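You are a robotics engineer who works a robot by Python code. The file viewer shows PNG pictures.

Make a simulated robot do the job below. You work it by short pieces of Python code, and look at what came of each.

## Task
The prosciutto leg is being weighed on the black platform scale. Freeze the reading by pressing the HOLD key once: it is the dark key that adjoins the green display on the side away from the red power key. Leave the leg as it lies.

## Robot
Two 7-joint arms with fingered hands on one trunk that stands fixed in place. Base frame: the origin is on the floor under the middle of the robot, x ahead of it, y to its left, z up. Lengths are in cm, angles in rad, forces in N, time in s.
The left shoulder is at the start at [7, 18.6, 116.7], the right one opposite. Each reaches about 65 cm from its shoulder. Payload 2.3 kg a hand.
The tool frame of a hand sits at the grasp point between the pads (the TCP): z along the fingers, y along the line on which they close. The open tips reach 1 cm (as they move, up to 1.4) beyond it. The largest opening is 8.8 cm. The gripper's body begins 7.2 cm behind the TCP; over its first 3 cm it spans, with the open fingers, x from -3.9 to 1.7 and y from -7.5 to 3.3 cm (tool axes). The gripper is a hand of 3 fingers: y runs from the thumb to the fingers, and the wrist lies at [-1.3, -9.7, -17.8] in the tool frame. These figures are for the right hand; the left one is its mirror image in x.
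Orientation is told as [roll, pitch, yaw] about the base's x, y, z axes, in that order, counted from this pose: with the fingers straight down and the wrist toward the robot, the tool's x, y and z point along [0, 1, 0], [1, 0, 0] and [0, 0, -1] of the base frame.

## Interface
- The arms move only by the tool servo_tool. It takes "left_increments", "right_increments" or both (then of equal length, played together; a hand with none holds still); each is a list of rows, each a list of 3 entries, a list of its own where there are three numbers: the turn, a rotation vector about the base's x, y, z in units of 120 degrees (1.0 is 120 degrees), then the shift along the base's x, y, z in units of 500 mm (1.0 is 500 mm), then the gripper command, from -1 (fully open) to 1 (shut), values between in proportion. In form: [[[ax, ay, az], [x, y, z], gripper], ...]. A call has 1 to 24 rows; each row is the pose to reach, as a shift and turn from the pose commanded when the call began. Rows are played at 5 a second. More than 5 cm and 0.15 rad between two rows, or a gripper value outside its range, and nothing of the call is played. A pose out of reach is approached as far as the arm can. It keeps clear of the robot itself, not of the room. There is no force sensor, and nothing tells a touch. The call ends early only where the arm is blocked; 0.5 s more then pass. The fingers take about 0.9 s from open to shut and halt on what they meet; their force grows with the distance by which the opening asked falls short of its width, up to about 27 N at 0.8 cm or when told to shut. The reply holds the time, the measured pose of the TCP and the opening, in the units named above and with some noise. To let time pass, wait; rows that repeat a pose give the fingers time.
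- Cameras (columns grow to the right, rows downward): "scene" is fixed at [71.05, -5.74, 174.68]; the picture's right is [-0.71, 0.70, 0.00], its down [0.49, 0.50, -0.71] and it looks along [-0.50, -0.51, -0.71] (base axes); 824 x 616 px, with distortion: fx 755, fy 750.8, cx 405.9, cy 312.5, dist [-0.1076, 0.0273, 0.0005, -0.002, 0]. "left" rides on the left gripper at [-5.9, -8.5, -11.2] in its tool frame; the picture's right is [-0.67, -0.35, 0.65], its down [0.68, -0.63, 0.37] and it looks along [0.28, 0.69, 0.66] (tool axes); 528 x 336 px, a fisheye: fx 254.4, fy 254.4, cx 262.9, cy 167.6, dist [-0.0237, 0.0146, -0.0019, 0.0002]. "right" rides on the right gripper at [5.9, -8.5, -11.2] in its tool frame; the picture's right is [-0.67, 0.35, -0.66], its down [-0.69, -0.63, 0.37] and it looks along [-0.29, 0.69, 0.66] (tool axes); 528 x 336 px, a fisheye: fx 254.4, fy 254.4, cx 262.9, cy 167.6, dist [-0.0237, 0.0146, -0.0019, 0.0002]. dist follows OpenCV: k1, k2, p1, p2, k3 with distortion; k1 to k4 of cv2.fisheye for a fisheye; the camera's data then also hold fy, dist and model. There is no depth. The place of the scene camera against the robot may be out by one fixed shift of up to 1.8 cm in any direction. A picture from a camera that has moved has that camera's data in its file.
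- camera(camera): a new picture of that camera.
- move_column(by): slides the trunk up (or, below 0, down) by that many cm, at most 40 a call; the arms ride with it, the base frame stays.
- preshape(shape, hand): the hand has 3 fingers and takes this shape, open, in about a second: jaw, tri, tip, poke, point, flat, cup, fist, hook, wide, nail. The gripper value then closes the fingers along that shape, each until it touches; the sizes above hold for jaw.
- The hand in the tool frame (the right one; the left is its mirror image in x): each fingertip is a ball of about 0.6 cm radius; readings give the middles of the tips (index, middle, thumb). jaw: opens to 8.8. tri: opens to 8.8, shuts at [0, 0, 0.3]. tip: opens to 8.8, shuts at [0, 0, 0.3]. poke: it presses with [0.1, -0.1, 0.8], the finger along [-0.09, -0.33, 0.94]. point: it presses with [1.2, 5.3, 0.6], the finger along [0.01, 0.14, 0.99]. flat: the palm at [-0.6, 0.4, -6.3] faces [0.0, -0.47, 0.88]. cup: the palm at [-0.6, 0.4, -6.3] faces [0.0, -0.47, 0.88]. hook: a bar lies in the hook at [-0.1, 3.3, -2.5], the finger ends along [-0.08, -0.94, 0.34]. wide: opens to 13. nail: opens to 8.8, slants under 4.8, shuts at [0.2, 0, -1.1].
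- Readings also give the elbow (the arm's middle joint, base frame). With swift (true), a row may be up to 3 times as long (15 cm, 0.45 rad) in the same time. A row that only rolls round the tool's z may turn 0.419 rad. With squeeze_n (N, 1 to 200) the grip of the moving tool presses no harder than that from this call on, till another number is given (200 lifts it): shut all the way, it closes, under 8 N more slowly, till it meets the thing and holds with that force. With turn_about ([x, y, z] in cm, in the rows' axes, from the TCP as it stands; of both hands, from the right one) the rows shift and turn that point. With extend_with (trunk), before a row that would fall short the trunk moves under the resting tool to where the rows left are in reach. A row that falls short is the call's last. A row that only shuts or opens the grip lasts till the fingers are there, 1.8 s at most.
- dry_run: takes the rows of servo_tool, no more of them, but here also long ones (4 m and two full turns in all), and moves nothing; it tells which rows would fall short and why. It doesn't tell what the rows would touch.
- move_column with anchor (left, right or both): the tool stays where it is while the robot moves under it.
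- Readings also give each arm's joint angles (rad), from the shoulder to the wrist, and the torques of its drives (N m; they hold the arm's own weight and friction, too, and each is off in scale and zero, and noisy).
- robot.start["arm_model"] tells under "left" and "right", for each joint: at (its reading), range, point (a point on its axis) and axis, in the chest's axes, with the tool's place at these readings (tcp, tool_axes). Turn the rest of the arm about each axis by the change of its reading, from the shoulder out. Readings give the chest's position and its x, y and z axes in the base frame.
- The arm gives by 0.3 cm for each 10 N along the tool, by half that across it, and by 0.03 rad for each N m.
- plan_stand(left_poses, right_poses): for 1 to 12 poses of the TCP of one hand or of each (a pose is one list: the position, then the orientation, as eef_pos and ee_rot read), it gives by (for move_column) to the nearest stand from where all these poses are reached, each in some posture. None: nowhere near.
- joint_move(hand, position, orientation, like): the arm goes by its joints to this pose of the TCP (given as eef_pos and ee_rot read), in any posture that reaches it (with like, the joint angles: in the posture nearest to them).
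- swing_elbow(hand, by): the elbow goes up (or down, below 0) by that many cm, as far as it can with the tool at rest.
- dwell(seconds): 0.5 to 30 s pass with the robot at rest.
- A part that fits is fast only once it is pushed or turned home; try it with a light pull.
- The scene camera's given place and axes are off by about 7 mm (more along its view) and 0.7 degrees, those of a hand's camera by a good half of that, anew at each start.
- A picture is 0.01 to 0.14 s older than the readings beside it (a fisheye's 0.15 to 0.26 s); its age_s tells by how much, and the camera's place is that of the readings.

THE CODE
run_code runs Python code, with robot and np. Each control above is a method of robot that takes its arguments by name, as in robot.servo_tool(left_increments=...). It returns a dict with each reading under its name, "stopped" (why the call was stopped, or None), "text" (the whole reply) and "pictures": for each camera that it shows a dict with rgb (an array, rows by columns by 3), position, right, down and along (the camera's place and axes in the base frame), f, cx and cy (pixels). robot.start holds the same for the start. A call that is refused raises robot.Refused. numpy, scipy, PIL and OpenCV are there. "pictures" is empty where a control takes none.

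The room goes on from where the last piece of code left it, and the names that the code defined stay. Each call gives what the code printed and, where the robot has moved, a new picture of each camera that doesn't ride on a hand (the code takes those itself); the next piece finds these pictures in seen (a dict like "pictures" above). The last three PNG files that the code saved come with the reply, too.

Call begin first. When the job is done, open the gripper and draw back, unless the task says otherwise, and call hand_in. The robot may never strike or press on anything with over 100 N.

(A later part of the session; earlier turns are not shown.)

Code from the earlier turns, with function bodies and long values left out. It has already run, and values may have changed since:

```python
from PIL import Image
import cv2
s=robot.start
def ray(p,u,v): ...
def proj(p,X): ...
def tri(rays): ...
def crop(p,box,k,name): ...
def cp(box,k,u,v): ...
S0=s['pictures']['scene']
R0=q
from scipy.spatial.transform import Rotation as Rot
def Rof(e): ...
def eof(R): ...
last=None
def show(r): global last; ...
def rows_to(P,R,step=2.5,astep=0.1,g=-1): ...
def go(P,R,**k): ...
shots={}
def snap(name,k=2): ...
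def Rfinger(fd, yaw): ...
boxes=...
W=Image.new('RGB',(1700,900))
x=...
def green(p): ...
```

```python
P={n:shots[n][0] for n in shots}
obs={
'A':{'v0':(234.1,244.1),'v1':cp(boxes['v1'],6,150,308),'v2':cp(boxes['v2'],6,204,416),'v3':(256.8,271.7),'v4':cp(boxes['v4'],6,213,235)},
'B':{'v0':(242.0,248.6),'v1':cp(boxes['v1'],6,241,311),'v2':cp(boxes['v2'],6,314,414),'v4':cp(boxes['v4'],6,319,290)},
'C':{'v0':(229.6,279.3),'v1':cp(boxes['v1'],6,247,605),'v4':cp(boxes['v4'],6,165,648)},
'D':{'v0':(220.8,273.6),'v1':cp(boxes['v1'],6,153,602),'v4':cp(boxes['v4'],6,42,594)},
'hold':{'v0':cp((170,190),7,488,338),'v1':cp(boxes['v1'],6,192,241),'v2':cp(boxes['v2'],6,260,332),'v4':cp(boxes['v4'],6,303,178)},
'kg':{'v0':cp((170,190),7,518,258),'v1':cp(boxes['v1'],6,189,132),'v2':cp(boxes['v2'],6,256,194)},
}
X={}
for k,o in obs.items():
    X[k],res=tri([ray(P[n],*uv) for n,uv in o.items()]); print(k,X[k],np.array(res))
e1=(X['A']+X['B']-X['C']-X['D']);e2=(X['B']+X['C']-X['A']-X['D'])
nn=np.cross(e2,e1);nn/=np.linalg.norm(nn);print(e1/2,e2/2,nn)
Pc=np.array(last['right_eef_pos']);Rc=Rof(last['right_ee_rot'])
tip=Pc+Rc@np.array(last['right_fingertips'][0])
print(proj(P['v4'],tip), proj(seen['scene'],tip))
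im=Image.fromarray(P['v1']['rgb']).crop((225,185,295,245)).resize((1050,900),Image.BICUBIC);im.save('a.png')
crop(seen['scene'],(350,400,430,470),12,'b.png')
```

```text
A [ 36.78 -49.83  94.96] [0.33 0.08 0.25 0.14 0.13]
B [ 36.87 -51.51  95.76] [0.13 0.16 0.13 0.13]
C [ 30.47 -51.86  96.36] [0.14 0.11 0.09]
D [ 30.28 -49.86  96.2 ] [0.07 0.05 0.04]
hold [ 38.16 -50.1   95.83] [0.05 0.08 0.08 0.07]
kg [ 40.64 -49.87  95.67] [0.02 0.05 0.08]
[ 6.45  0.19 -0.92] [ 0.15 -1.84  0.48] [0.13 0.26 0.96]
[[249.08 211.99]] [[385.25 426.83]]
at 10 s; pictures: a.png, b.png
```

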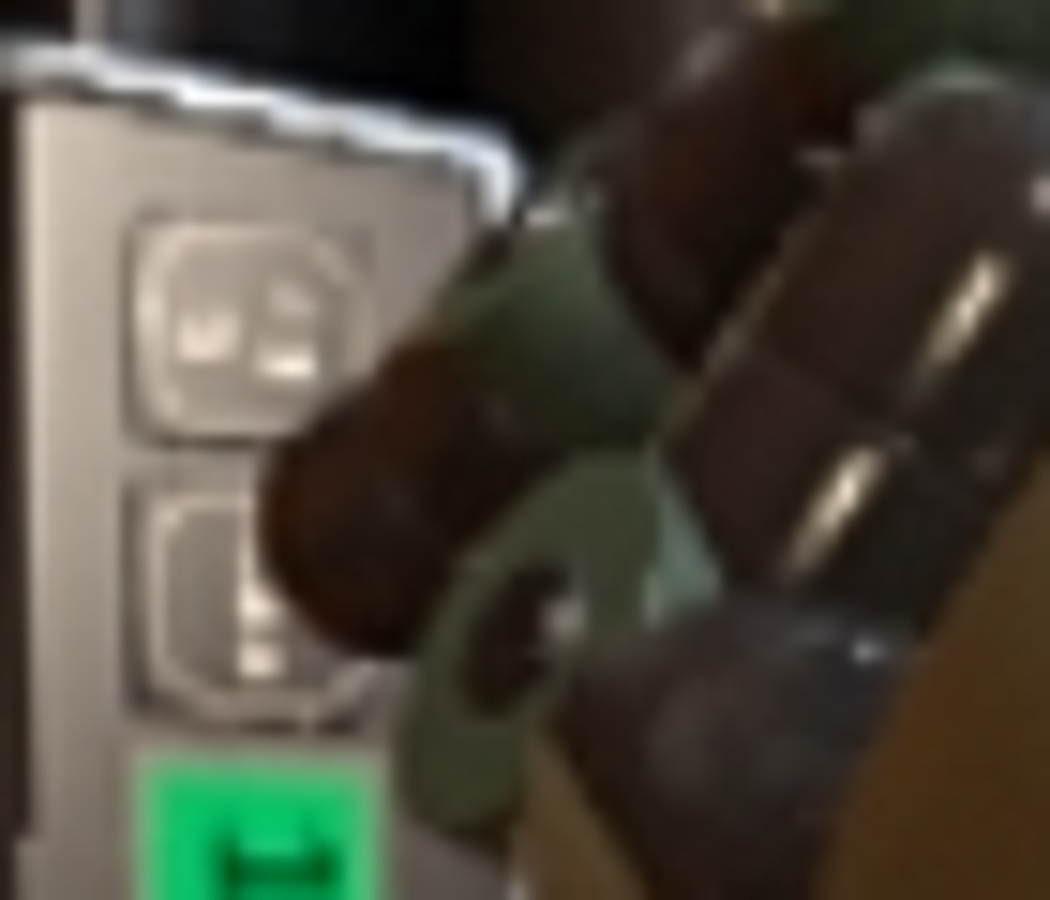

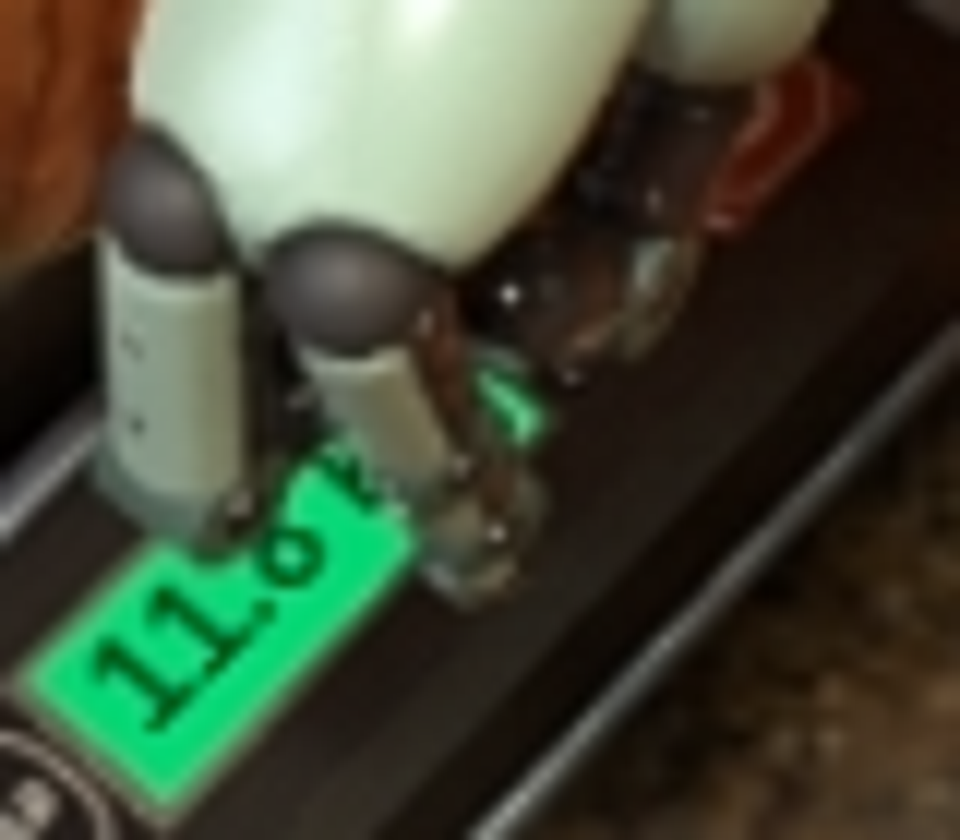

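```python
import itertools
sift=cv2.SIFT_create(contrastThreshold=0.01)
mask=np.full((672,1056),255,np.uint8)
cv2.fillPoly(mask,[np.array([(475,440),(560,340),(680,245),(800,275),(910,380),(1020,305),(1056,305),(1056,672),(800,672),(800,610),(735,500),(620,575),(540,575)])],0)
def feats(p):
    g=cv2.cvtColor(cv2.resize(p['rgb'],None,fx=2,fy=2,interpolation=cv2.INTER_CUBIC),cv2.COLOR_RGB2GRAY)
    k,d=sift.detectAndCompute(g,mask)
    return (np.array([a.pt for a in k])+.25)/2-.5,d
F={n:feats(P[n]) for n in P}
def matches(a,b):
    ms=cv2.BFMatcher().knnMatch(F[a][1],F[b][1],k=2); out=[]
    for m,m2 in ms:
        if m.distance<0.75*m2.distance:
            ua,ub=F[a][0][m.queryIdx],F[b][0][m.trainIdx]
            ra,rb=ray(P[a],*ua),ray(P[b],*ub)
            Xp,res=tri([ra,rb]); dist=(Xp-ra[0])@ra[1]
            if dist>5 and res[0]/dist<0.012: out.append((ua,ub,Xp,np.arccos(ra[1]@rb[1])))
    return out
M={}
for a,b_ in itertools.combinations(P,2):
    M[a,b_]=matches(a,b_); print(a,b_,len(M[a,b_]))
pts=np.array([m[2] for v in M.values() for m in v if m[3]>0.12])
sel=pts[(pts[:,2]>97.5)&(pts[:,1]>-70)&(pts[:,1]<-45)&(pts[:,0]<65)]
print(sel[np.argsort(sel[:,0])])
c=pts[(pts[:,2]<93)&(pts[:,2]>87)&(pts[:,1]>-46)&(pts[:,1]<-25)];print(len(c),np.median(c[:,2]))
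```

```text
v0 v1 377
v0 v2 107
v0 v3 63
v0 v4 308
v1 v2 741
v1 v3 231
v1 v4 305
v2 v3 236
v2 v4 169
v3 v4 160
[[ 25.3  -54.86 110.8 ]
 [ 25.58 -52.94 109.64]
 [ 25.85 -53.08 109.91]
 [ 25.85 -53.08 109.91]
 [ 26.06 -54.51 110.89]
 [ 26.2  -52.67 109.64]
 [ 26.35 -51.91 108.49]
 [ 26.36 -51.6  107.71]
 [ 26.36 -51.6  107.71]
 [ 26.54 -52.82 109.91]
 [ 26.55 -55.55 111.28]
 [ 26.65 -51.55 107.75]
 [ 26.66 -53.99 110.87]
 [ 26.71 -52.69 109.63]
 [ 26.74 -55.14 111.21]
 [ 26.79 -54.71 111.13]
 [ 26.83 -53.2  110.35]
 [ 27.03 -53.4  110.97]
 [ 27.09 -56.34 111.69]
 [ 27.56 -52.57 110.  ]
 [ 27.68 -52.3  109.76]
 [ 27.97 -51.35 108.29]
 [ 28.25 -55.35 111.48]
 [ 29.06 -50.83 106.73]
 [ 38.66 -60.31 105.38]
 [ 44.7  -45.34 123.16]
 [ 44.78 -45.47 123.27]
 [ 45.14 -49.6  111.46]
 [ 45.14 -49.6  111.46]
 [ 45.24 -49.62 110.68]
 [ 45.34 -49.56 111.15]
 [ 45.6  -49.08 113.07]
 [ 45.8  -48.91 112.79]
 [ 45.98 -49.05 113.33]
 [ 46.22 -49.16 110.94]
 [ 46.27 -48.67 112.8 ]
 [ 46.42 -50.6  114.5 ]
 [ 46.45 -51.07 121.36]
 [ 46.53 -48.58 112.97]
 [ 46.66 -53.62 114.98]
 [ 46.74 -48.44 112.58]
 [ 46.92 -50.6  114.78]
 [ 47.18 -48.72 112.48]
 [ 47.2  -50.05 114.93]
 [ 47.24 -50.63 115.05]
 [ 47.29 -48.54 113.28]
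 [ 47.4  -49.1  114.29]
 [ 47.44 -49.61 114.76]
 [ 47.53 -49.84 114.73]
 [ 47.6  -48.74 114.12]
 [ 47.67 -49.56 114.22]
 [ 47.69 -49.13 114.61]
 [ 47.82 -48.44 114.11]
 [ 47.86 -48.41 114.06]
 [ 47.9  -49.29 114.93]
 [ 48.03 -49.66 114.52]
 [ 48.04 -48.2  112.98]
 [ 48.16 -49.22 114.37]
 [ 48.17 -48.55 111.96]
 [ 48.28 -48.88 113.97]
 [ 48.39 -48.12 112.69]
 [ 48.51 -48.17 114.6 ]
 [ 48.54 -48.06 113.1 ]
 [ 48.56 -48.92 112.78]
 [ 48.59 -48.62 113.22]
 [ 48.64 -47.86 113.55]
 [ 48.71 -48.28 113.11]
 [ 48.72 -49.19 114.49]
 [ 48.74 -48.57 112.59]
 [ 48.75 -48.02 114.16]
 [ 48.86 -48.77 113.41]
 [ 48.94 -48.06 114.11]
 [ 48.95 -47.98 114.1 ]
 [ 48.95 -48.6  112.96]
 [ 49.08 -47.9  114.55]
 [ 49.08 -48.04 113.39]
 [ 49.1  -48.18 114.12]
 [ 49.13 -48.66 114.45]
 [ 49.31 -47.71 114.38]
 [ 49.35 -47.94 114.49]
 [ 49.36 -48.49 114.  ]
 [ 49.4  -47.81 114.81]
 [ 49.44 -48.69 114.72]
 [ 49.59 -47.73 113.56]
 [ 49.62 -47.85 114.77]
 [ 49.67 -47.66 113.19]
 [ 49.7  -48.38 114.4 ]
 [ 49.7  -47.89 114.76]
 [ 49.75 -47.64 113.17]
 [ 49.85 -47.49 114.29]
 [ 49.87 -47.75 114.47]
 [ 49.99 -47.91 114.48]
 [ 50.05 -47.52 114.23]
 [ 50.09 -48.32 114.67]
 [ 50.09 -48.32 114.67]
 [ 50.09 -47.47 114.23]
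 [ 50.15 -48.14 114.39]
 [ 50.22 -49.66 116.28]
 [ 50.25 -47.34 113.97]
 [ 50.26 -47.68 114.25]
 [ 50.3  -47.59 114.25]
 [ 50.35 -47.36 113.94]
 [ 50.47 -48.58 115.51]
 [ 50.48 -47.41 113.96]
 [ 50.52 -47.08 114.69]
 [ 50.62 -48.05 114.1 ]
 [ 50.64 -66.75 133.65]
 [ 50.83 -48.01 114.95]
 [ 50.88 -47.14 114.63]
 [ 51.41 -47.66 114.51]
 [ 51.46 -47.6  114.88]
 [ 51.54 -46.97 115.32]
 [ 51.57 -47.88 115.57]
 [ 51.87 -47.12 115.95]
 [ 51.94 -47.39 114.84]
 [ 51.96 -47.59 114.34]
 [ 51.97 -47.12 115.93]
 [ 52.05 -47.52 113.86]
 [ 52.16 -46.87 114.19]
 [ 52.22 -47.9  116.74]
 [ 52.28 -46.83 115.77]
 [ 52.29 -46.7  115.03]
 [ 52.32 -47.41 115.9 ]
 [ 52.32 -46.88 114.82]
 [ 52.35 -46.9  115.38]
 [ 52.43 -46.97 113.69]
 [ 52.5  -46.82 116.12]
 [ 52.61 -46.89 115.74]
 [ 52.71 -47.41 115.48]
 [ 52.81 -46.88 116.09]
 [ 52.82 -46.84 115.  ]
 [ 52.82 -47.48 114.02]
 [ 52.85 -46.61 115.53]
 [ 52.86 -46.96 115.  ]
 [ 52.94 -46.32 115.42]
 [ 53.07 -47.28 115.66]
 [ 53.19 -47.23 114.91]
 [ 53.27 -47.26 116.03]
 [ 53.27 -47.26 116.03]
 [ 53.47 -47.43 114.88]
 [ 53.51 -46.53 115.37]
 [ 53.55 -46.37 115.6 ]
 [ 53.8  -46.29 115.42]
 [ 53.86 -46.3  115.2 ]
 [ 54.   -46.35 114.87]
 [ 54.08 -46.26 115.57]
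 [ 54.1  -46.21 116.08]
 [ 54.12 -46.86 115.5 ]
 [ 54.16 -46.23 116.09]
 [ 54.25 -46.18 115.64]
 [ 54.27 -46.91 116.  ]
 [ 54.33 -46.08 116.24]
 [ 54.34 -45.95 116.62]
 [ 54.38 -46.72 115.1 ]
 [ 54.43 -47.88 117.12]
 [ 54.53 -48.23 118.3 ]
 [ 54.69 -46.04 116.2 ]
 [ 54.71 -46.15 116.2 ]
 [ 54.78 -46.58 115.28]
 [ 54.94 -45.97 117.66]
 [ 55.07 -46.38 116.14]
 [ 55.07 -46.38 116.14]
 [ 55.07 -47.05 118.  ]
 [ 55.32 -46.15 116.88]
 [ 55.36 -47.26 118.41]
 [ 55.4  -46.89 117.67]
 [ 55.41 -46.06 115.86]
 [ 55.44 -45.5  116.77]
 [ 55.49 -46.17 117.2 ]
 [ 55.65 -46.28 117.58]
 [ 55.68 -46.11 116.34]
 [ 55.74 -45.82 117.76]
 [ 55.74 -45.82 117.76]
 [ 55.75 -47.94 118.46]
 [ 55.85 -45.63 115.94]
 [ 55.86 -45.28 116.02]
 [ 55.94 -45.4  117.28]
 [ 56.16 -45.37 116.42]
 [ 56.16 -45.79 116.74]
 [ 56.18 -45.91 115.88]
 [ 56.21 -45.51 117.59]
 [ 56.25 -45.55 117.62]
 [ 56.31 -45.45 116.1 ]
 [ 56.33 -45.54 117.58]
 [ 56.34 -47.08 119.01]
 [ 56.36 -45.49 116.48]
 [ 56.37 -46.59 117.94]
 [ 56.4  -46.9  118.32]
 [ 56.43 -45.43 117.26]
 [ 56.46 -46.21 117.97]
 [ 56.53 -45.79 118.23]
 [ 56.86 -45.32 116.35]
 [ 56.91 -45.28 117.08]
 [ 57.01 -46.67 118.52]
 [ 57.01 -45.86 117.25]
 [ 57.64 -45.94 116.26]
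 [ 57.65 -45.17 117.5 ]
 [ 57.71 -45.31 116.59]
 [ 58.04 -45.51 116.21]
 [ 64.62 -69.89 128.82]]
775 91.36050222794529
at 10 s; pictures: none, as the robot has not moved
```

```python
from PIL import ImageDraw
# leg unmoved?
g0=cv2.cvtColor(S0['rgb'],cv2.COLOR_RGB2GRAY).astype(np.float32);g1=cv2.cvtColor(seen['scene']['rgb'],cv2.COLOR_RGB2GRAY).astype(np.float32)
for nm,(x0,y0,x1,y1) in {'hoof':(85,460,215,570),'body':(215,210,345,340),'bucket':(10,130,200,350)}.items():
    print(nm,cv2.phaseCorrelate(g0[y0:y1,x0:x1].copy(),g1[y0:y1,x0:x1].copy()))
P0=np.array(s['right_eef_pos']);Rr=Rof(s['right_ee_rot'])
T=np.array([P0+Rr@np.array(t) for t in s['right_fingertips']])
uv=proj(R0,T);print(uv)
bx=(195,140,315,320);k=6
im=Image.fromarray(R0['rgb']).crop(bx).resize((120*k,180*k),Image.BICUBIC);d=ImageDraw.Draw(im)
for (u,v),t in zip(uv,T):
    rr=0.6/np.linalg.norm(t-R0['position'])*254.4*k
    x,y=(u+.5-bx[0])*k,(v+.5-bx[1])*k;d.ellipse((x-rr,y-rr,x+rr,y+rr),outline='cyan')
im.save('a.png')
from scipy.optimize import least_squares
names=list(P)
def camR(p): return np.array([p['right'],p['down'],p['along']]).T
def nrm(p,uv):
    K=np.array([[p['f'],0,p['cx']],[0,p['fy'],p['cy']],[0,0,1.]])
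    n=cv2.fisheye.undistortPoints(np.array(uv,float).reshape(-1,1,2),K,np.array(p['dist'],float))[:,0]
    n=np.c_[n,np.ones(len(n))];return n/np.linalg.norm(n,axis=1)[:,None]
def ba(names,M,extra=None):
    D={k:(nrm(P[k[0]],[m[0] for m in v]),nrm(P[k[1]],[m[1] for m in v])) for k,v in M.items() if len(v)>5}
    def cams(x):
        out={}
        for i,n in enumerate(names):
            R=camR(P[n]);e=x[6+6*i:12+6*i]
            out[n]=(P[n]['position']+R@x[:3]+e[:3],Rot.from_rotvec(e[3:]).as_matrix()@R@Rot.from_rotvec(x[3:6]).as_matrix())
        return out
    def f(x):
        C=cams(x);r=[x[:3]/0.25,x[3:6]/0.005]
        e=x[6:].reshape(-1,6);r+=[(e[:,:3]/0.04).ravel(),(e[:,3:]/0.0015).ravel()]
        for (a,b),(na,nb) in D.items():
            da=na@C[a][1].T;db=nb@C[b][1].T;t=C[b][0]-C[a][0];t/=np.linalg.norm(t)
            n1=np.cross(t,da);n2=np.cross(t,db)
            z=np.sum(n1*db,1)/np.sqrt(np.sum(n1**2,1)+np.sum(n2**2,1))*254/0.4
            r.append(np.sign(z)*np.sqrt(np.log1p(z*z)))
        if extra: r.append(extra(x))
        return np.concatenate(r)
    o=least_squares(f,np.zeros(6+6*len(names)),x_scale=np.tile([.1,.1,.1,.002,.002,.002],len(names)+1))
    cov=np.linalg.inv(o.jac.T@o.jac)
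    print('mount',o.x[:3],np.degrees(o.x[3:6]),'sd',np.sqrt(np.diag(cov))[:3],np.degrees(np.sqrt(np.diag(cov))[3:6]))
    C=cams(o.x);Q={}
    for n in names:
        Q[n]=dict(P[n]);Q[n]['position']=C[n][0];Q[n]['right'],Q[n]['down'],Q[n]['along']=C[n][1].T
    return Q,o.x
Q,xx=ba(names,M)
for k_,o in obs.items():
    Xq,res=tri([ray(Q[n],*uv) for n,uv in o.items()]); print(k_,Xq,np.array(res))
print(proj(Q['v4'],tip))
```

```text
hoof ((0.5126588818141045, -0.0078734660998947), 1.0024291566860528)
body ((0.4926715286148493, 0.47926149306729826), 1.0043451110489248)
bucket ((-0.003919477362856583, 0.49652423625525444), 0.9950927330829479)
[[271.93 160.7 ]
 [283.89 173.17]
 [214.76 288.93]]
mount [ 0.11 -0.08 -0.03] [ 0.21 -0.27  0.01] sd [0.13 0.12 0.13] [0.12 0.11 0.15]
A [ 36.86 -49.59  95.16] [0.25 0.07 0.12 0.01 0.08]
B [ 37.07 -51.38  95.75] [0.1  0.11 0.02 0.07]
C [ 30.65 -51.75  96.28] [0.16 0.08 0.08]
D [ 30.46 -49.77  96.09] [0.07 0.08 0.11]
hold [ 38.35 -49.96  95.82] [0.09 0.01 0.04 0.04]
kg [ 40.79 -49.63  95.79] [0.04 0.02 0.05]
[[248.43 214.48]]
at 10 s; pictures: a.png
```

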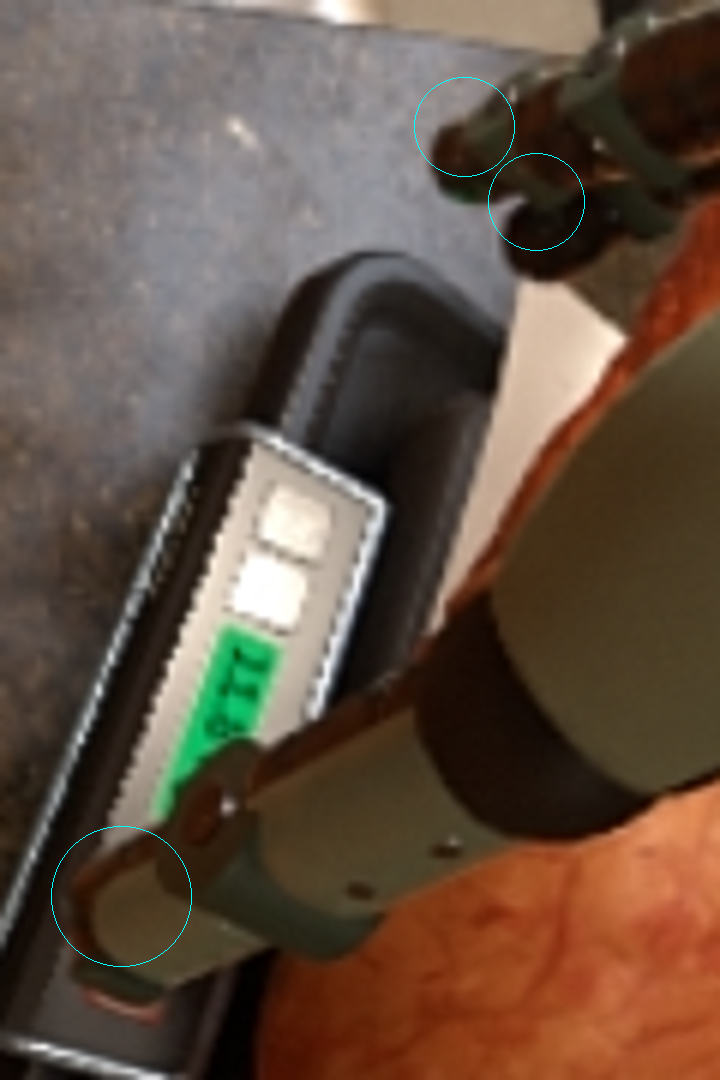

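```python
bx=(195,140,315,320)
tipobs=[(R0,T[0],cp(bx,6,468,158),2.0),(R0,T[1],cp(bx,6,548,235),2.0),(R0,T[2],cp(bx,6,135,930),3.0),(P['v4'],tip,(249.8,219.6),1.5)]
def extra(x):
    out=[]
    for p,t,uv,sg in tipobs:
        R=camR(p);q_=dict(p);q_['position']=p['position']+R@x[:3];q_['right'],q_['down'],q_['along']=(R@Rot.from_rotvec(x[3:6]).as_matrix()).T
        out+=list((proj(q_,t)[0]-uv)/sg)
    return np.array(out)
Q,xx=ba(names,M,extra);print(extra(xx))
for k_,o in obs.items():
    X[k_],res=tri([ray(Q[n],*uv) for n,uv in o.items()]); print(k_,X[k_],np.array(res))
for e in ([-0.35,-0.15,-0.4],[-0.3,-0.15,-0.5],[-0.45,-0.15,-0.2]):
    R=Rof(e);print(e,'finger',R@[-0.09,-0.33,0.94],'wrist',R@[-1.3,-9.7,-17.8],'cam',R@[5.9,-8.5,-11.2])
    print(np.array([X['hold']+R@(np.array(a)-[0.2,-0.1,0.87]) for a in [(-2.4,3.5,-3),(-2.4,3.5,-7),(-3.9,3.3,-7.2),(-3.9,-7.5,-7.2),(-3.9,3.3,-10.2),(-5.6,-7,-14)]]))
    print(robot.dry_run(right_increments=rows_to(X['hold'],R))['text'])
```

```text
mount [ 0.05 -0.28 -0.04] [ 0.2  -0.24  0.1 ] sd [0.06 0.07 0.11] [0.12 0.11 0.15]
[-0.13 -0.2  -0.81 -0.47 -0.52 -0.12 -0.19 -1.5 ]
A [ 37.   -49.46  95.18] [0.26 0.07 0.12 0.01 0.09]
B [ 37.2  -51.24  95.77] [0.1  0.11 0.02 0.08]
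C [ 30.78 -51.62  96.29] [0.16 0.08 0.08]
D [ 30.59 -49.62  96.1 ] [0.07 0.08 0.11]
hold [ 38.49 -49.83  95.83] [0.09 0.01 0.04 0.04]
kg [ 40.94 -49.51  95.8 ] [0.04 0.02 0.05]
[-0.35, -0.15, -0.4] finger [-0.34 -0.3  -0.89] wrist [-9.3   9.23 15.52] cam [-5.26 12.41  7.13]
[[ 40.71 -51.98 100.85]
 [ 40.73 -50.5  104.56]
 [ 39.93 -51.62 105.23]
 [ 30.09 -47.46 103.61]
 [ 39.94 -50.5  108.01]
 [ 29.87 -46.57 110.58]]
every row is in reach
right fingertips at the last pose, as now bent (base frame): [[38.6, -49.8, 95.4], [37.9, -48.9, 99.6], [38.5, -48.0, 98.8]]
[-0.3, -0.15, -0.5] finger [-0.35 -0.23 -0.91] wrist [-8.77  9.37 15.74] cam [-4.26 12.52  7.59]
[[ 40.39 -52.39 100.79]
 [ 40.45 -51.08 104.57]
 [ 39.54 -52.15 105.16]
 [ 30.16 -47.03 103.55]
 [ 39.59 -51.16 108.  ]
 [ 29.87 -46.43 110.54]]
every row is in reach
right fingertips at the last pose, as now bent (base frame): [[38.6, -49.8, 95.4], [37.9, -49.1, 99.7], [38.6, -48.1, 98.9]]
[-0.45, -0.15, -0.2] finger [-0.3  -0.44 -0.85] wrist [-10.52   8.84  14.96] cam [-7.31 11.87  6.16]
[[ 41.17 -51.05 100.94]
 [ 40.99 -49.23 104.5 ]
 [ 40.42 -50.41 105.29]
 [ 29.96 -48.29 103.68]
 [ 40.29 -49.05 107.96]
 [ 29.72 -46.78 110.54]]
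every row is in reach
right fingertips at the last pose, as now bent (base frame): [[38.6, -49.8, 95.4], [37.9, -48.7, 99.6], [38.2, -47.7, 98.6]]
at 10 s; pictures: scene
```

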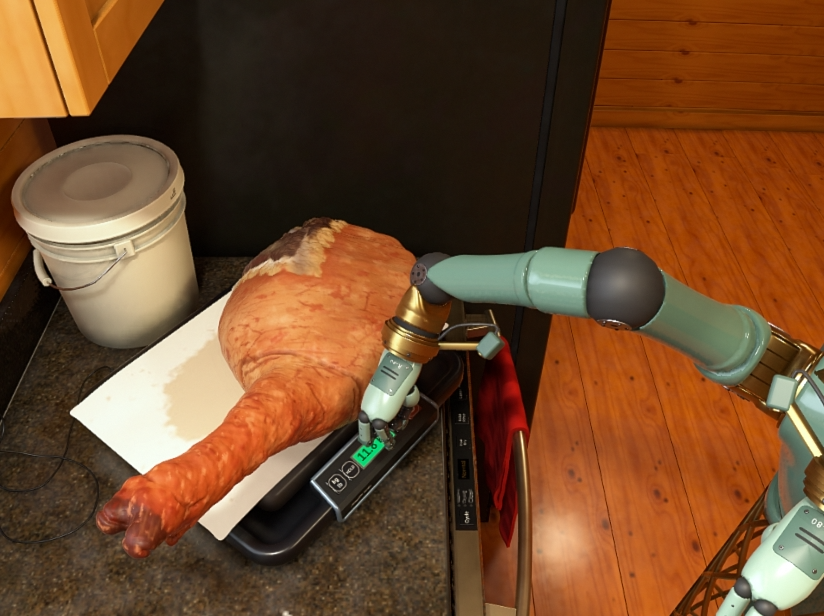

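```python
Rp=Rof([-0.5,-0.22,-0.2])
print('finger',Rp@[-0.09,-0.33,0.94],'wrist',Rp@[-1.3,-9.7,-17.8],'cam',Rp@[5.9,-8.5,-11.2])
print(np.array([X['hold']+Rp@(np.array(a)-[0.2,-0.1,0.87]) for a in [(-2.4,3.5,-3),(-2.4,3.5,-7),(-3.9,3.3,-7.2),(-3.9,-7.5,-7.2),(-3.9,3.3,-10.2),(-5.6,-7,-14)]]))
print(robot.dry_run(right_increments=rows_to(X['hold'],Rp))['text'])
go([37,-43.5,103],Rp)
go([39.5,-46.5,100.5],Rp,step=1.5); snap('v5')
```

```text
finger [-0.25 -0.49 -0.83] wrist [-11.28   9.83  13.74] cam [-7.53 12.29  4.98]
[[ 40.86 -50.75 101.15]
 [ 40.49 -48.71 104.58]
 [ 39.86 -49.83 105.41]
 [ 29.53 -47.74 103.05]
 [ 39.58 -48.31 107.97]
 [ 28.91 -45.81 109.78]]
every row is in reach
right fingertips at the last pose, as now bent (base frame): [[38.6, -49.8, 95.4], [37.7, -48.5, 99.4], [38.1, -47.6, 98.5]]
None t 12.5 [36.92, -43.56, 103.14] [-0.502, -0.219, -0.197] tips [[0.26, 0.1, 0.31], [-0.83, -0.23, -3.92], [0.52, -0.37, -3.46]] q [2.213, -0.183, -1.019, 2.236, 2.555, -0.862, -2.594] tau [4.13, -0.56, -2.3, -0.95, 0.34, -0.27, 0.0] elb [25.88, -16.29, 129.51] chest [0.45, -0.27, 116.68]
None t 13.6 [39.7, -46.36, 100.25] [-0.5, -0.217, -0.197] tips [[0.26, 0.1, 0.31], [-0.83, -0.23, -3.92], [0.52, -0.37, -3.46]] q [2.072, -0.061, -0.995, 2.012, 2.606, -0.819, -2.569] tau [4.94, -1.59, -2.32, -0.76, 0.4, -0.28, 0.0] elb [27.67, -19.04, 126.6] chest [0.66, -0.33, 116.69]
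at 14 s; pictures: scene, v5.png
```

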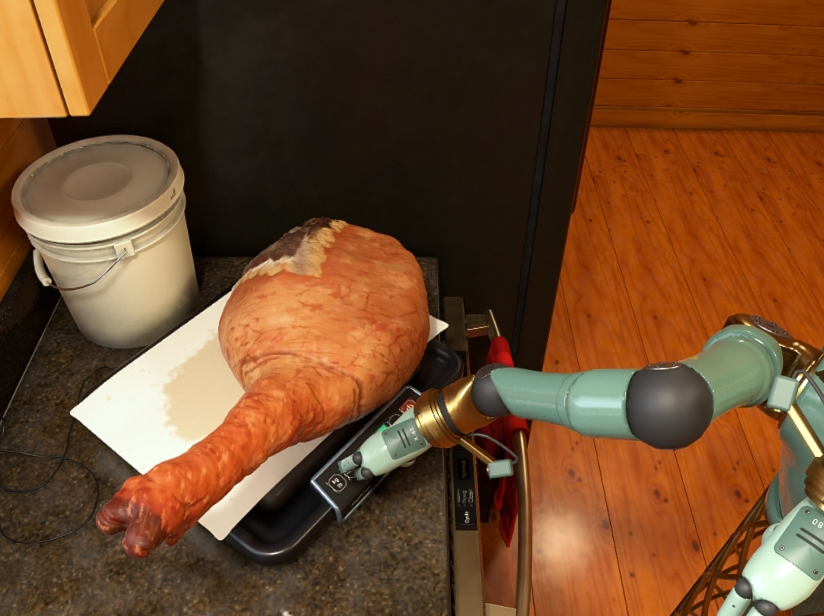

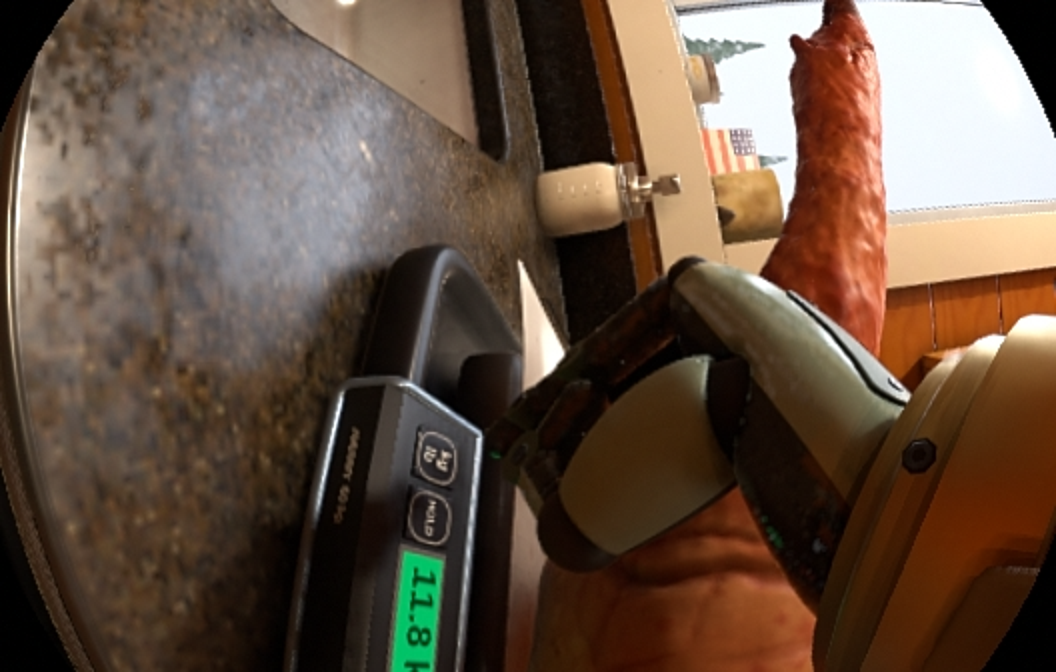

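```python
show(robot.dwell(seconds=0.5)); show(robot.dwell(seconds=0.5))
P['v5']=shots['v5'][0];F['v5']=feats(P['v5'])
for a in ['v1','v2','v3','v4']:
    M[a,'v5']=matches(a,'v5');print(a,len(M[a,'v5']))
names=list(P)
Q,xx=ba(names,M,extra);print(extra(xx))
print(proj(Q['v5'],[X['hold'],X['kg'],X['A'],X['B']]))
bx5=(180,195,270,305);k=9
im=Image.fromarray(P['v5']['rgb']).crop(bx5).resize((90*k,110*k),Image.BICUBIC);d=ImageDraw.Draw(im)
for (u,v) in proj(Q['v5'],[X['hold'],X['kg'],X['A'],X['B']]):
    x,y=(u+.5-bx5[0])*k,(v+.5-bx5[1])*k;d.ellipse((x-4,y-4,x+4,y+4),outline='cyan')
im.save('a.png')
crop(seen['scene'],(310,430,400,510),11,'b.png')
```

```text
None t 14.6 [39.67, -46.32, 100.29] [-0.5, -0.22, -0.197] tips [[0.26, 0.1, 0.31], [-0.83, -0.23, -3.92], [0.52, -0.37, -3.46]] q [2.072, -0.063, -0.995, 2.014, 2.606, -0.82, -2.571] tau [5.05, -1.29, -2.22, -1.06, 0.32, -0.18, 0.05] elb [27.67, -19.04, 126.6] chest [0.64, -0.29, 116.69]
None t 15.1 [39.67, -46.32, 100.29] [-0.5, -0.219, -0.196] tips [[0.26, 0.1, 0.31], [-0.83, -0.23, -3.92], [0.52, -0.37, -3.46]] q [2.072, -0.063, -0.995, 2.014, 2.606, -0.82, -2.569] tau [5.04, -1.17, -2.2, -0.95, 0.33, -0.2, 0.04] elb [27.67, -19.04, 126.6] chest [0.64, -0.3, 116.69]
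v1 129
v2 152
v3 372
v4 61
mount [ 0.08 -0.32 -0.15] [ 0.22 -0.29 -0.01] sd [0.06 0.06 0.09] [0.1  0.11 0.12]
[-0.26  0.09 -0.98 -0.21 -0.62 -0.27 -0.4  -1.33]
[[213.6  258.45]
 [217.07 228.51]
 [200.07 274.57]
 [218.3  279.73]]
at 15 s; pictures: scene, a.png, b.png
```

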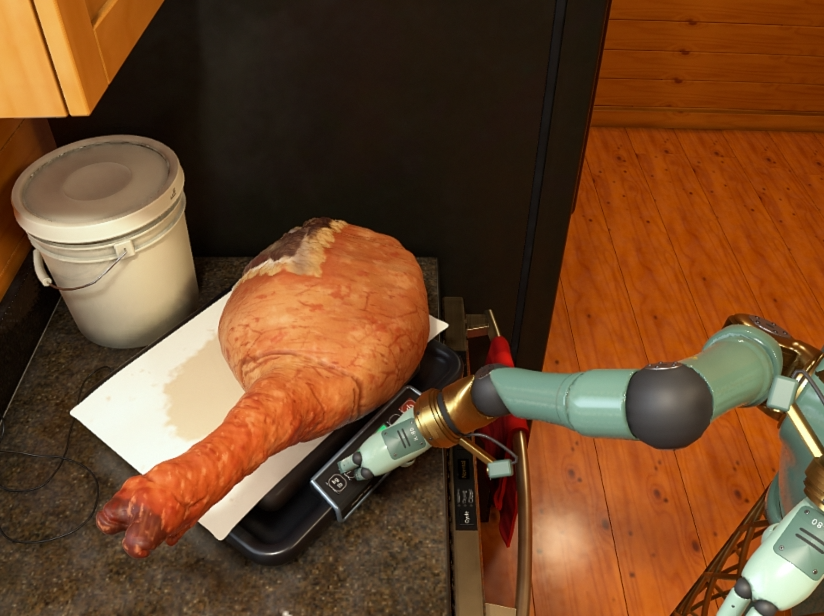

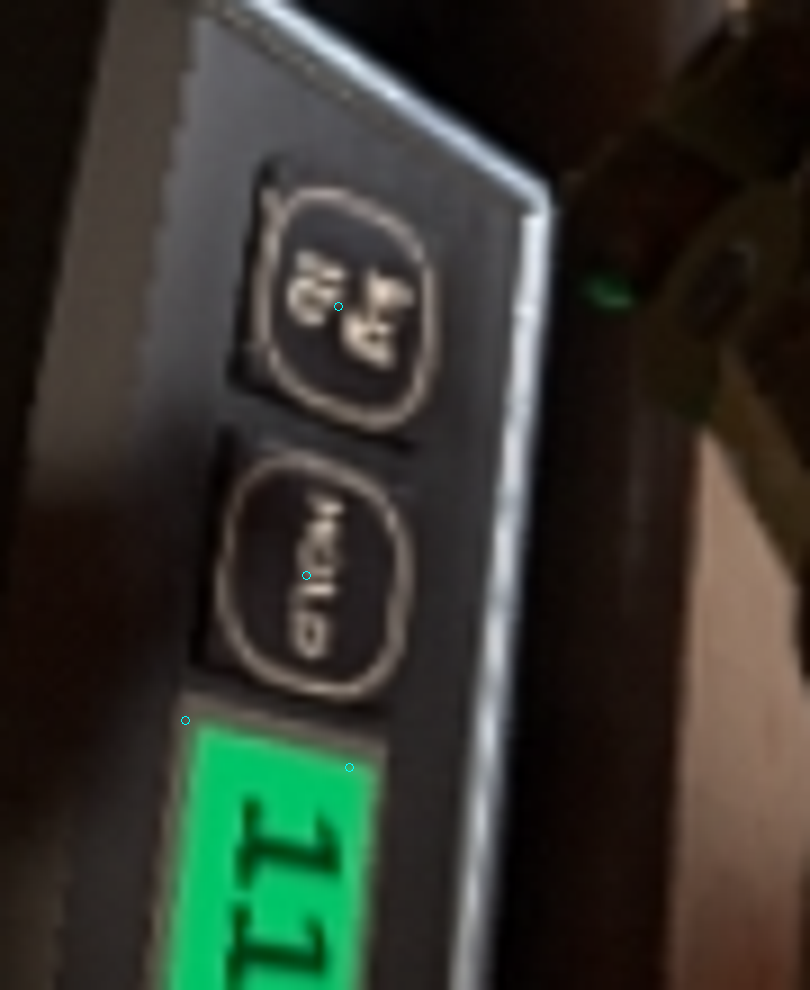

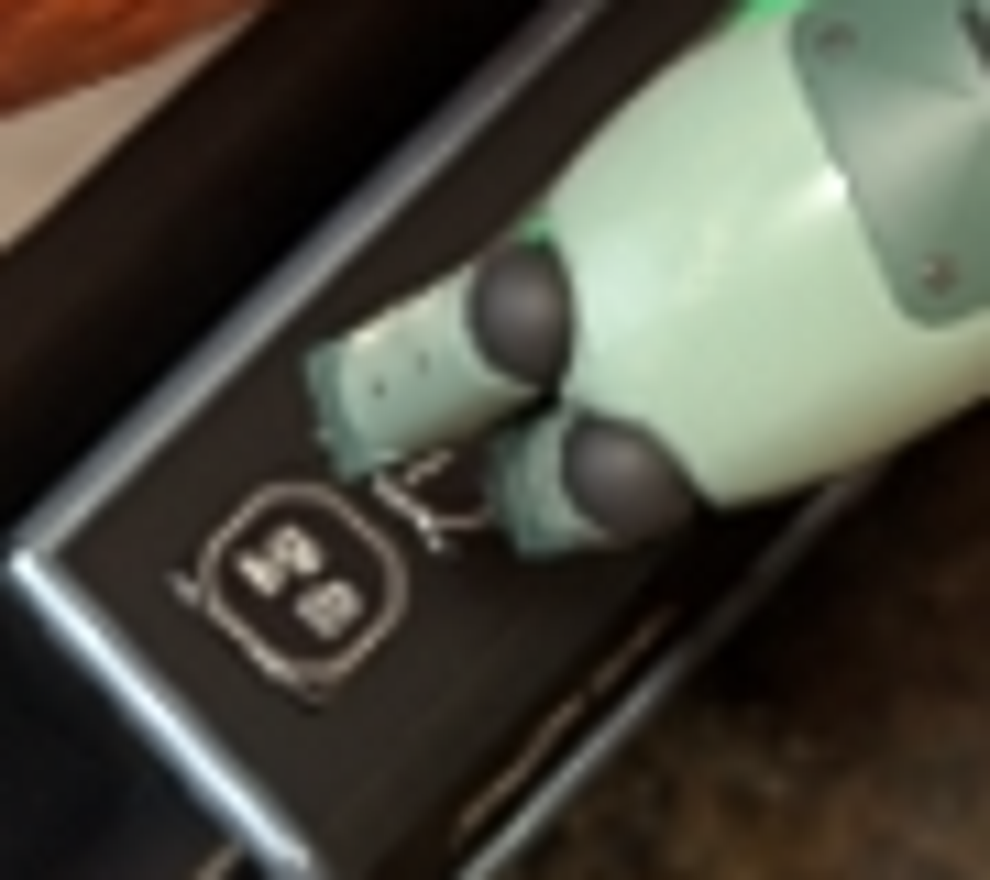

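```python
obs['hold']['v5']=cp(bx5,9,316,575);obs['kg']['v5']=cp(bx5,9,348,307);obs['A']['v5']=cp(bx5,9,197,724);obs['B']['v5']=cp(bx5,9,374,767)
for k_,o in obs.items():
    X[k_],res=tri([ray(Q[n],*uv) for n,uv in o.items()]); print(k_,X[k_],np.array(res))
e1=X['kg']-X['hold'];e1[2]=0;e1/=np.linalg.norm(e1);e2=X['B']-X['A'];N=np.cross(e2,e1);N/=np.linalg.norm(N);print('normal',N,e1)
H=X['hold'].copy()
tb=np.array([0.26,0.1,0.31])
def tcp_for(gap): return H+N*(gap+0.6)-Rp@tb
def state():
    Pc=np.array(last['right_eef_pos']);Rc=Rof(last['right_ee_rot']);t=Pc+Rc@np.array(last['right_fingertips'][0])-H
    print('tip rel key: along %.2f, up-slope %.2f, gap %.2f'%(t@e1,t@np.cross(e1,N),t@N-0.6))
state()
go(tcp_for(2.5),Rp,step=1);state()
go(tcp_for(1.2),Rp,step=0.5);state()
p=snap('v6');crop(p,(200,180,290,280),9,'a.png')
```

```text
A [ 36.95 -49.4   95.32] [0.25 0.07 0.12 0.01 0.08 0.01]
B [ 37.13 -51.12  96.02] [0.14 0.09 0.04 0.06 0.07]
C [ 30.74 -51.58  96.42] [0.16 0.08 0.08]
D [ 30.55 -49.59  96.23] [0.07 0.08 0.11]
hold [ 38.45 -49.79  95.95] [0.09 0.01 0.04 0.04 0.02]
kg [ 40.88 -49.45  95.95] [0.04 0.02 0.05 0.  ]
normal [-0.05  0.37  0.93] [0.99 0.14 0.  ]
tip rel key: along 1.89, up-slope -1.55, gap 4.31
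None t 16.3 [38.04, -48.76, 99.14] [-0.5, -0.219, -0.205] tips [[0.26, 0.1, 0.31], [-0.83, -0.23, -3.92], [0.52, -0.37, -3.46]] q [2.026, 0.044, -1.028, 1.979, 2.597, -0.894, -2.595] tau [4.65, -1.86, -2.24, -0.65, 0.42, -0.21, 0.02] elb [28.04, -21.53, 125.37] chest [0.63, -0.35, 116.69]
tip rel key: along -0.07, up-slope 0.05, gap 2.42
None t 17.3 [38.17, -49.17, 98.12] [-0.5, -0.219, -0.205] tips [[0.26, 0.1, 0.31], [-0.83, -0.23, -3.92], [0.52, -0.37, -3.46]] q [1.981, 0.066, -1.012, 1.946, 2.634, -0.901, -2.602] tau [4.7, -0.88, -2.23, -0.85, 0.36, -0.27, 0.02] elb [28.19, -21.81, 124.76] chest [0.64, -0.33, 116.69]
tip rel key: along 0.00, up-slope 0.06, gap 1.32
at 18 s; pictures: scene, v6.png, a.png
```

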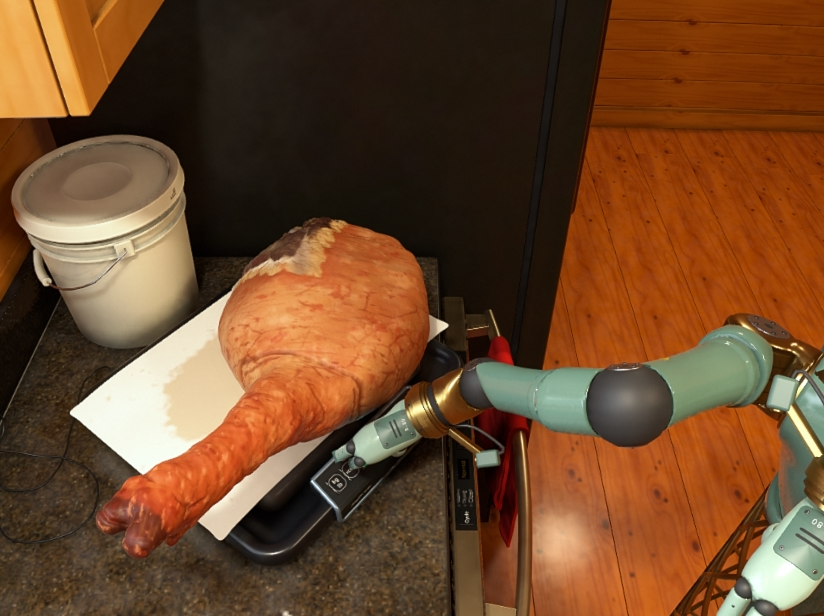

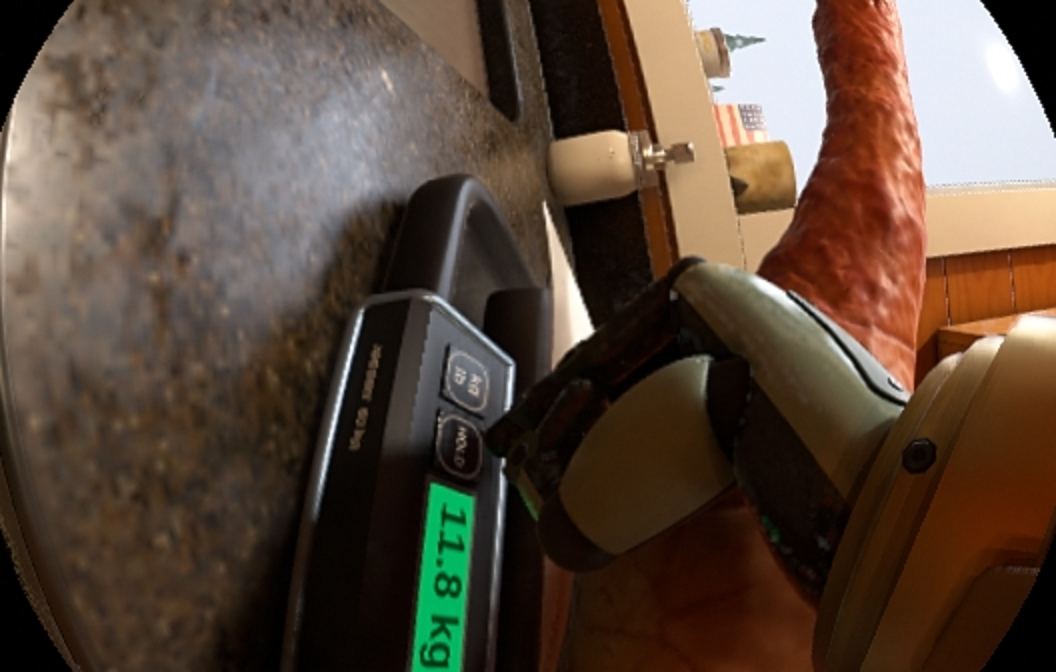

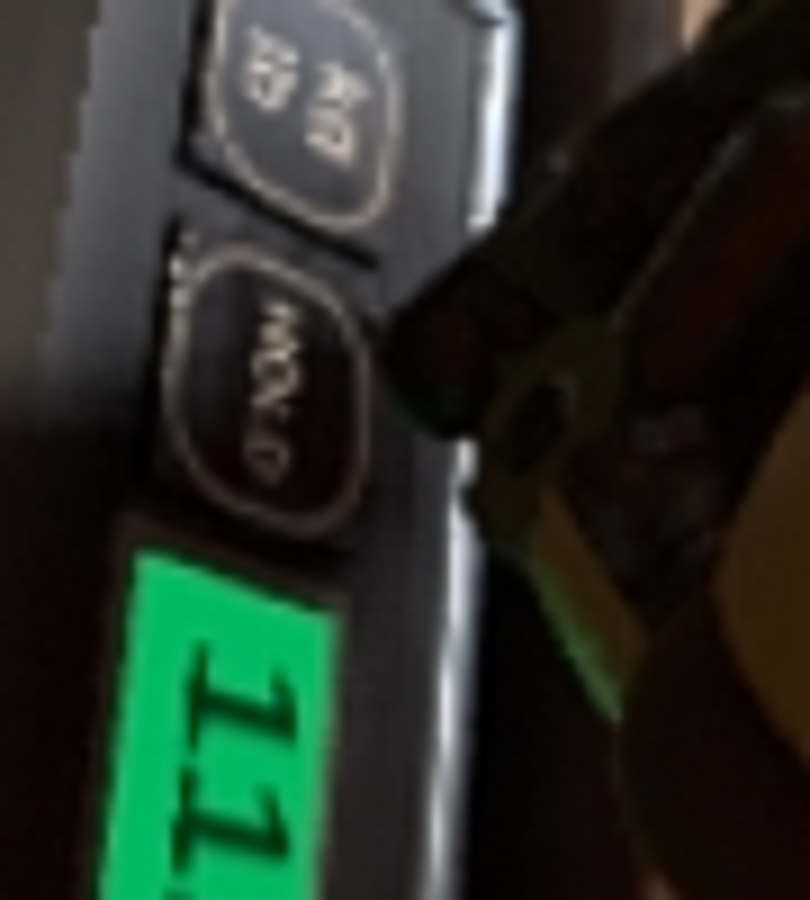

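```python
def adv(d,n=2):
    r=robot.servo_tool(right_increments=[[[0,0,0],(-N*d*i/n/50).tolist(),-1] for i in range(1,n+1)]);show(r);state()
def strip(ns,name='a.png',box=(210,185,280,295),k=7,gam=0.6):
    w,h=(box[2]-box[0])*k,(box[3]-box[1])*k
    W=Image.new('RGB',(w*len(ns),h))
    for i,n in enumerate(ns):
        a=(255*(shots[n][0]['rgb']/255.)**gam).astype(np.uint8)
        W.paste(Image.fromarray(a).crop(box).resize((w,h),Image.BICUBIC),(i*w,0))
    W.save(name)
adv(0.8,4);snap('p1')
adv(0.4,3);snap('p2')
strip(['v6','p1','p2'])
```

```text
None t 18.9 [38.25, -49.56, 97.41] [-0.501, -0.221, -0.205] tips [[0.26, 0.1, 0.31], [-0.83, -0.23, -3.92], [0.52, -0.37, -3.46]] q [1.955, 0.082, -1.005, 1.927, 2.653, -0.909, -2.609] tau [4.54, -0.64, -2.0, -1.03, 0.42, -0.21, 0.02] elb [28.26, -22.58, 123.84] chest [0.64, -0.33, 116.69]
tip rel key: along 0.03, up-slope 0.16, gap 0.51
None t 20.4 [38.14, -49.61, 97.04] [-0.499, -0.218, -0.207] tips [[0.26, 0.1, 0.31], [-0.83, -0.23, -3.92], [0.52, -0.37, -3.46]] q [1.937, 0.091, -1.0, 1.913, 2.662, -0.909, -2.611] tau [4.7, -1.06, -2.0, -0.86, 0.3, -0.09, 0.08] elb [28.67, -22.73, 123.67] chest [0.63, -0.33, 116.69]
tip rel key: along -0.09, up-slope 0.06, gap 0.16
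at 21 s; pictures: scene, p1.png, p2.png, a.png
```

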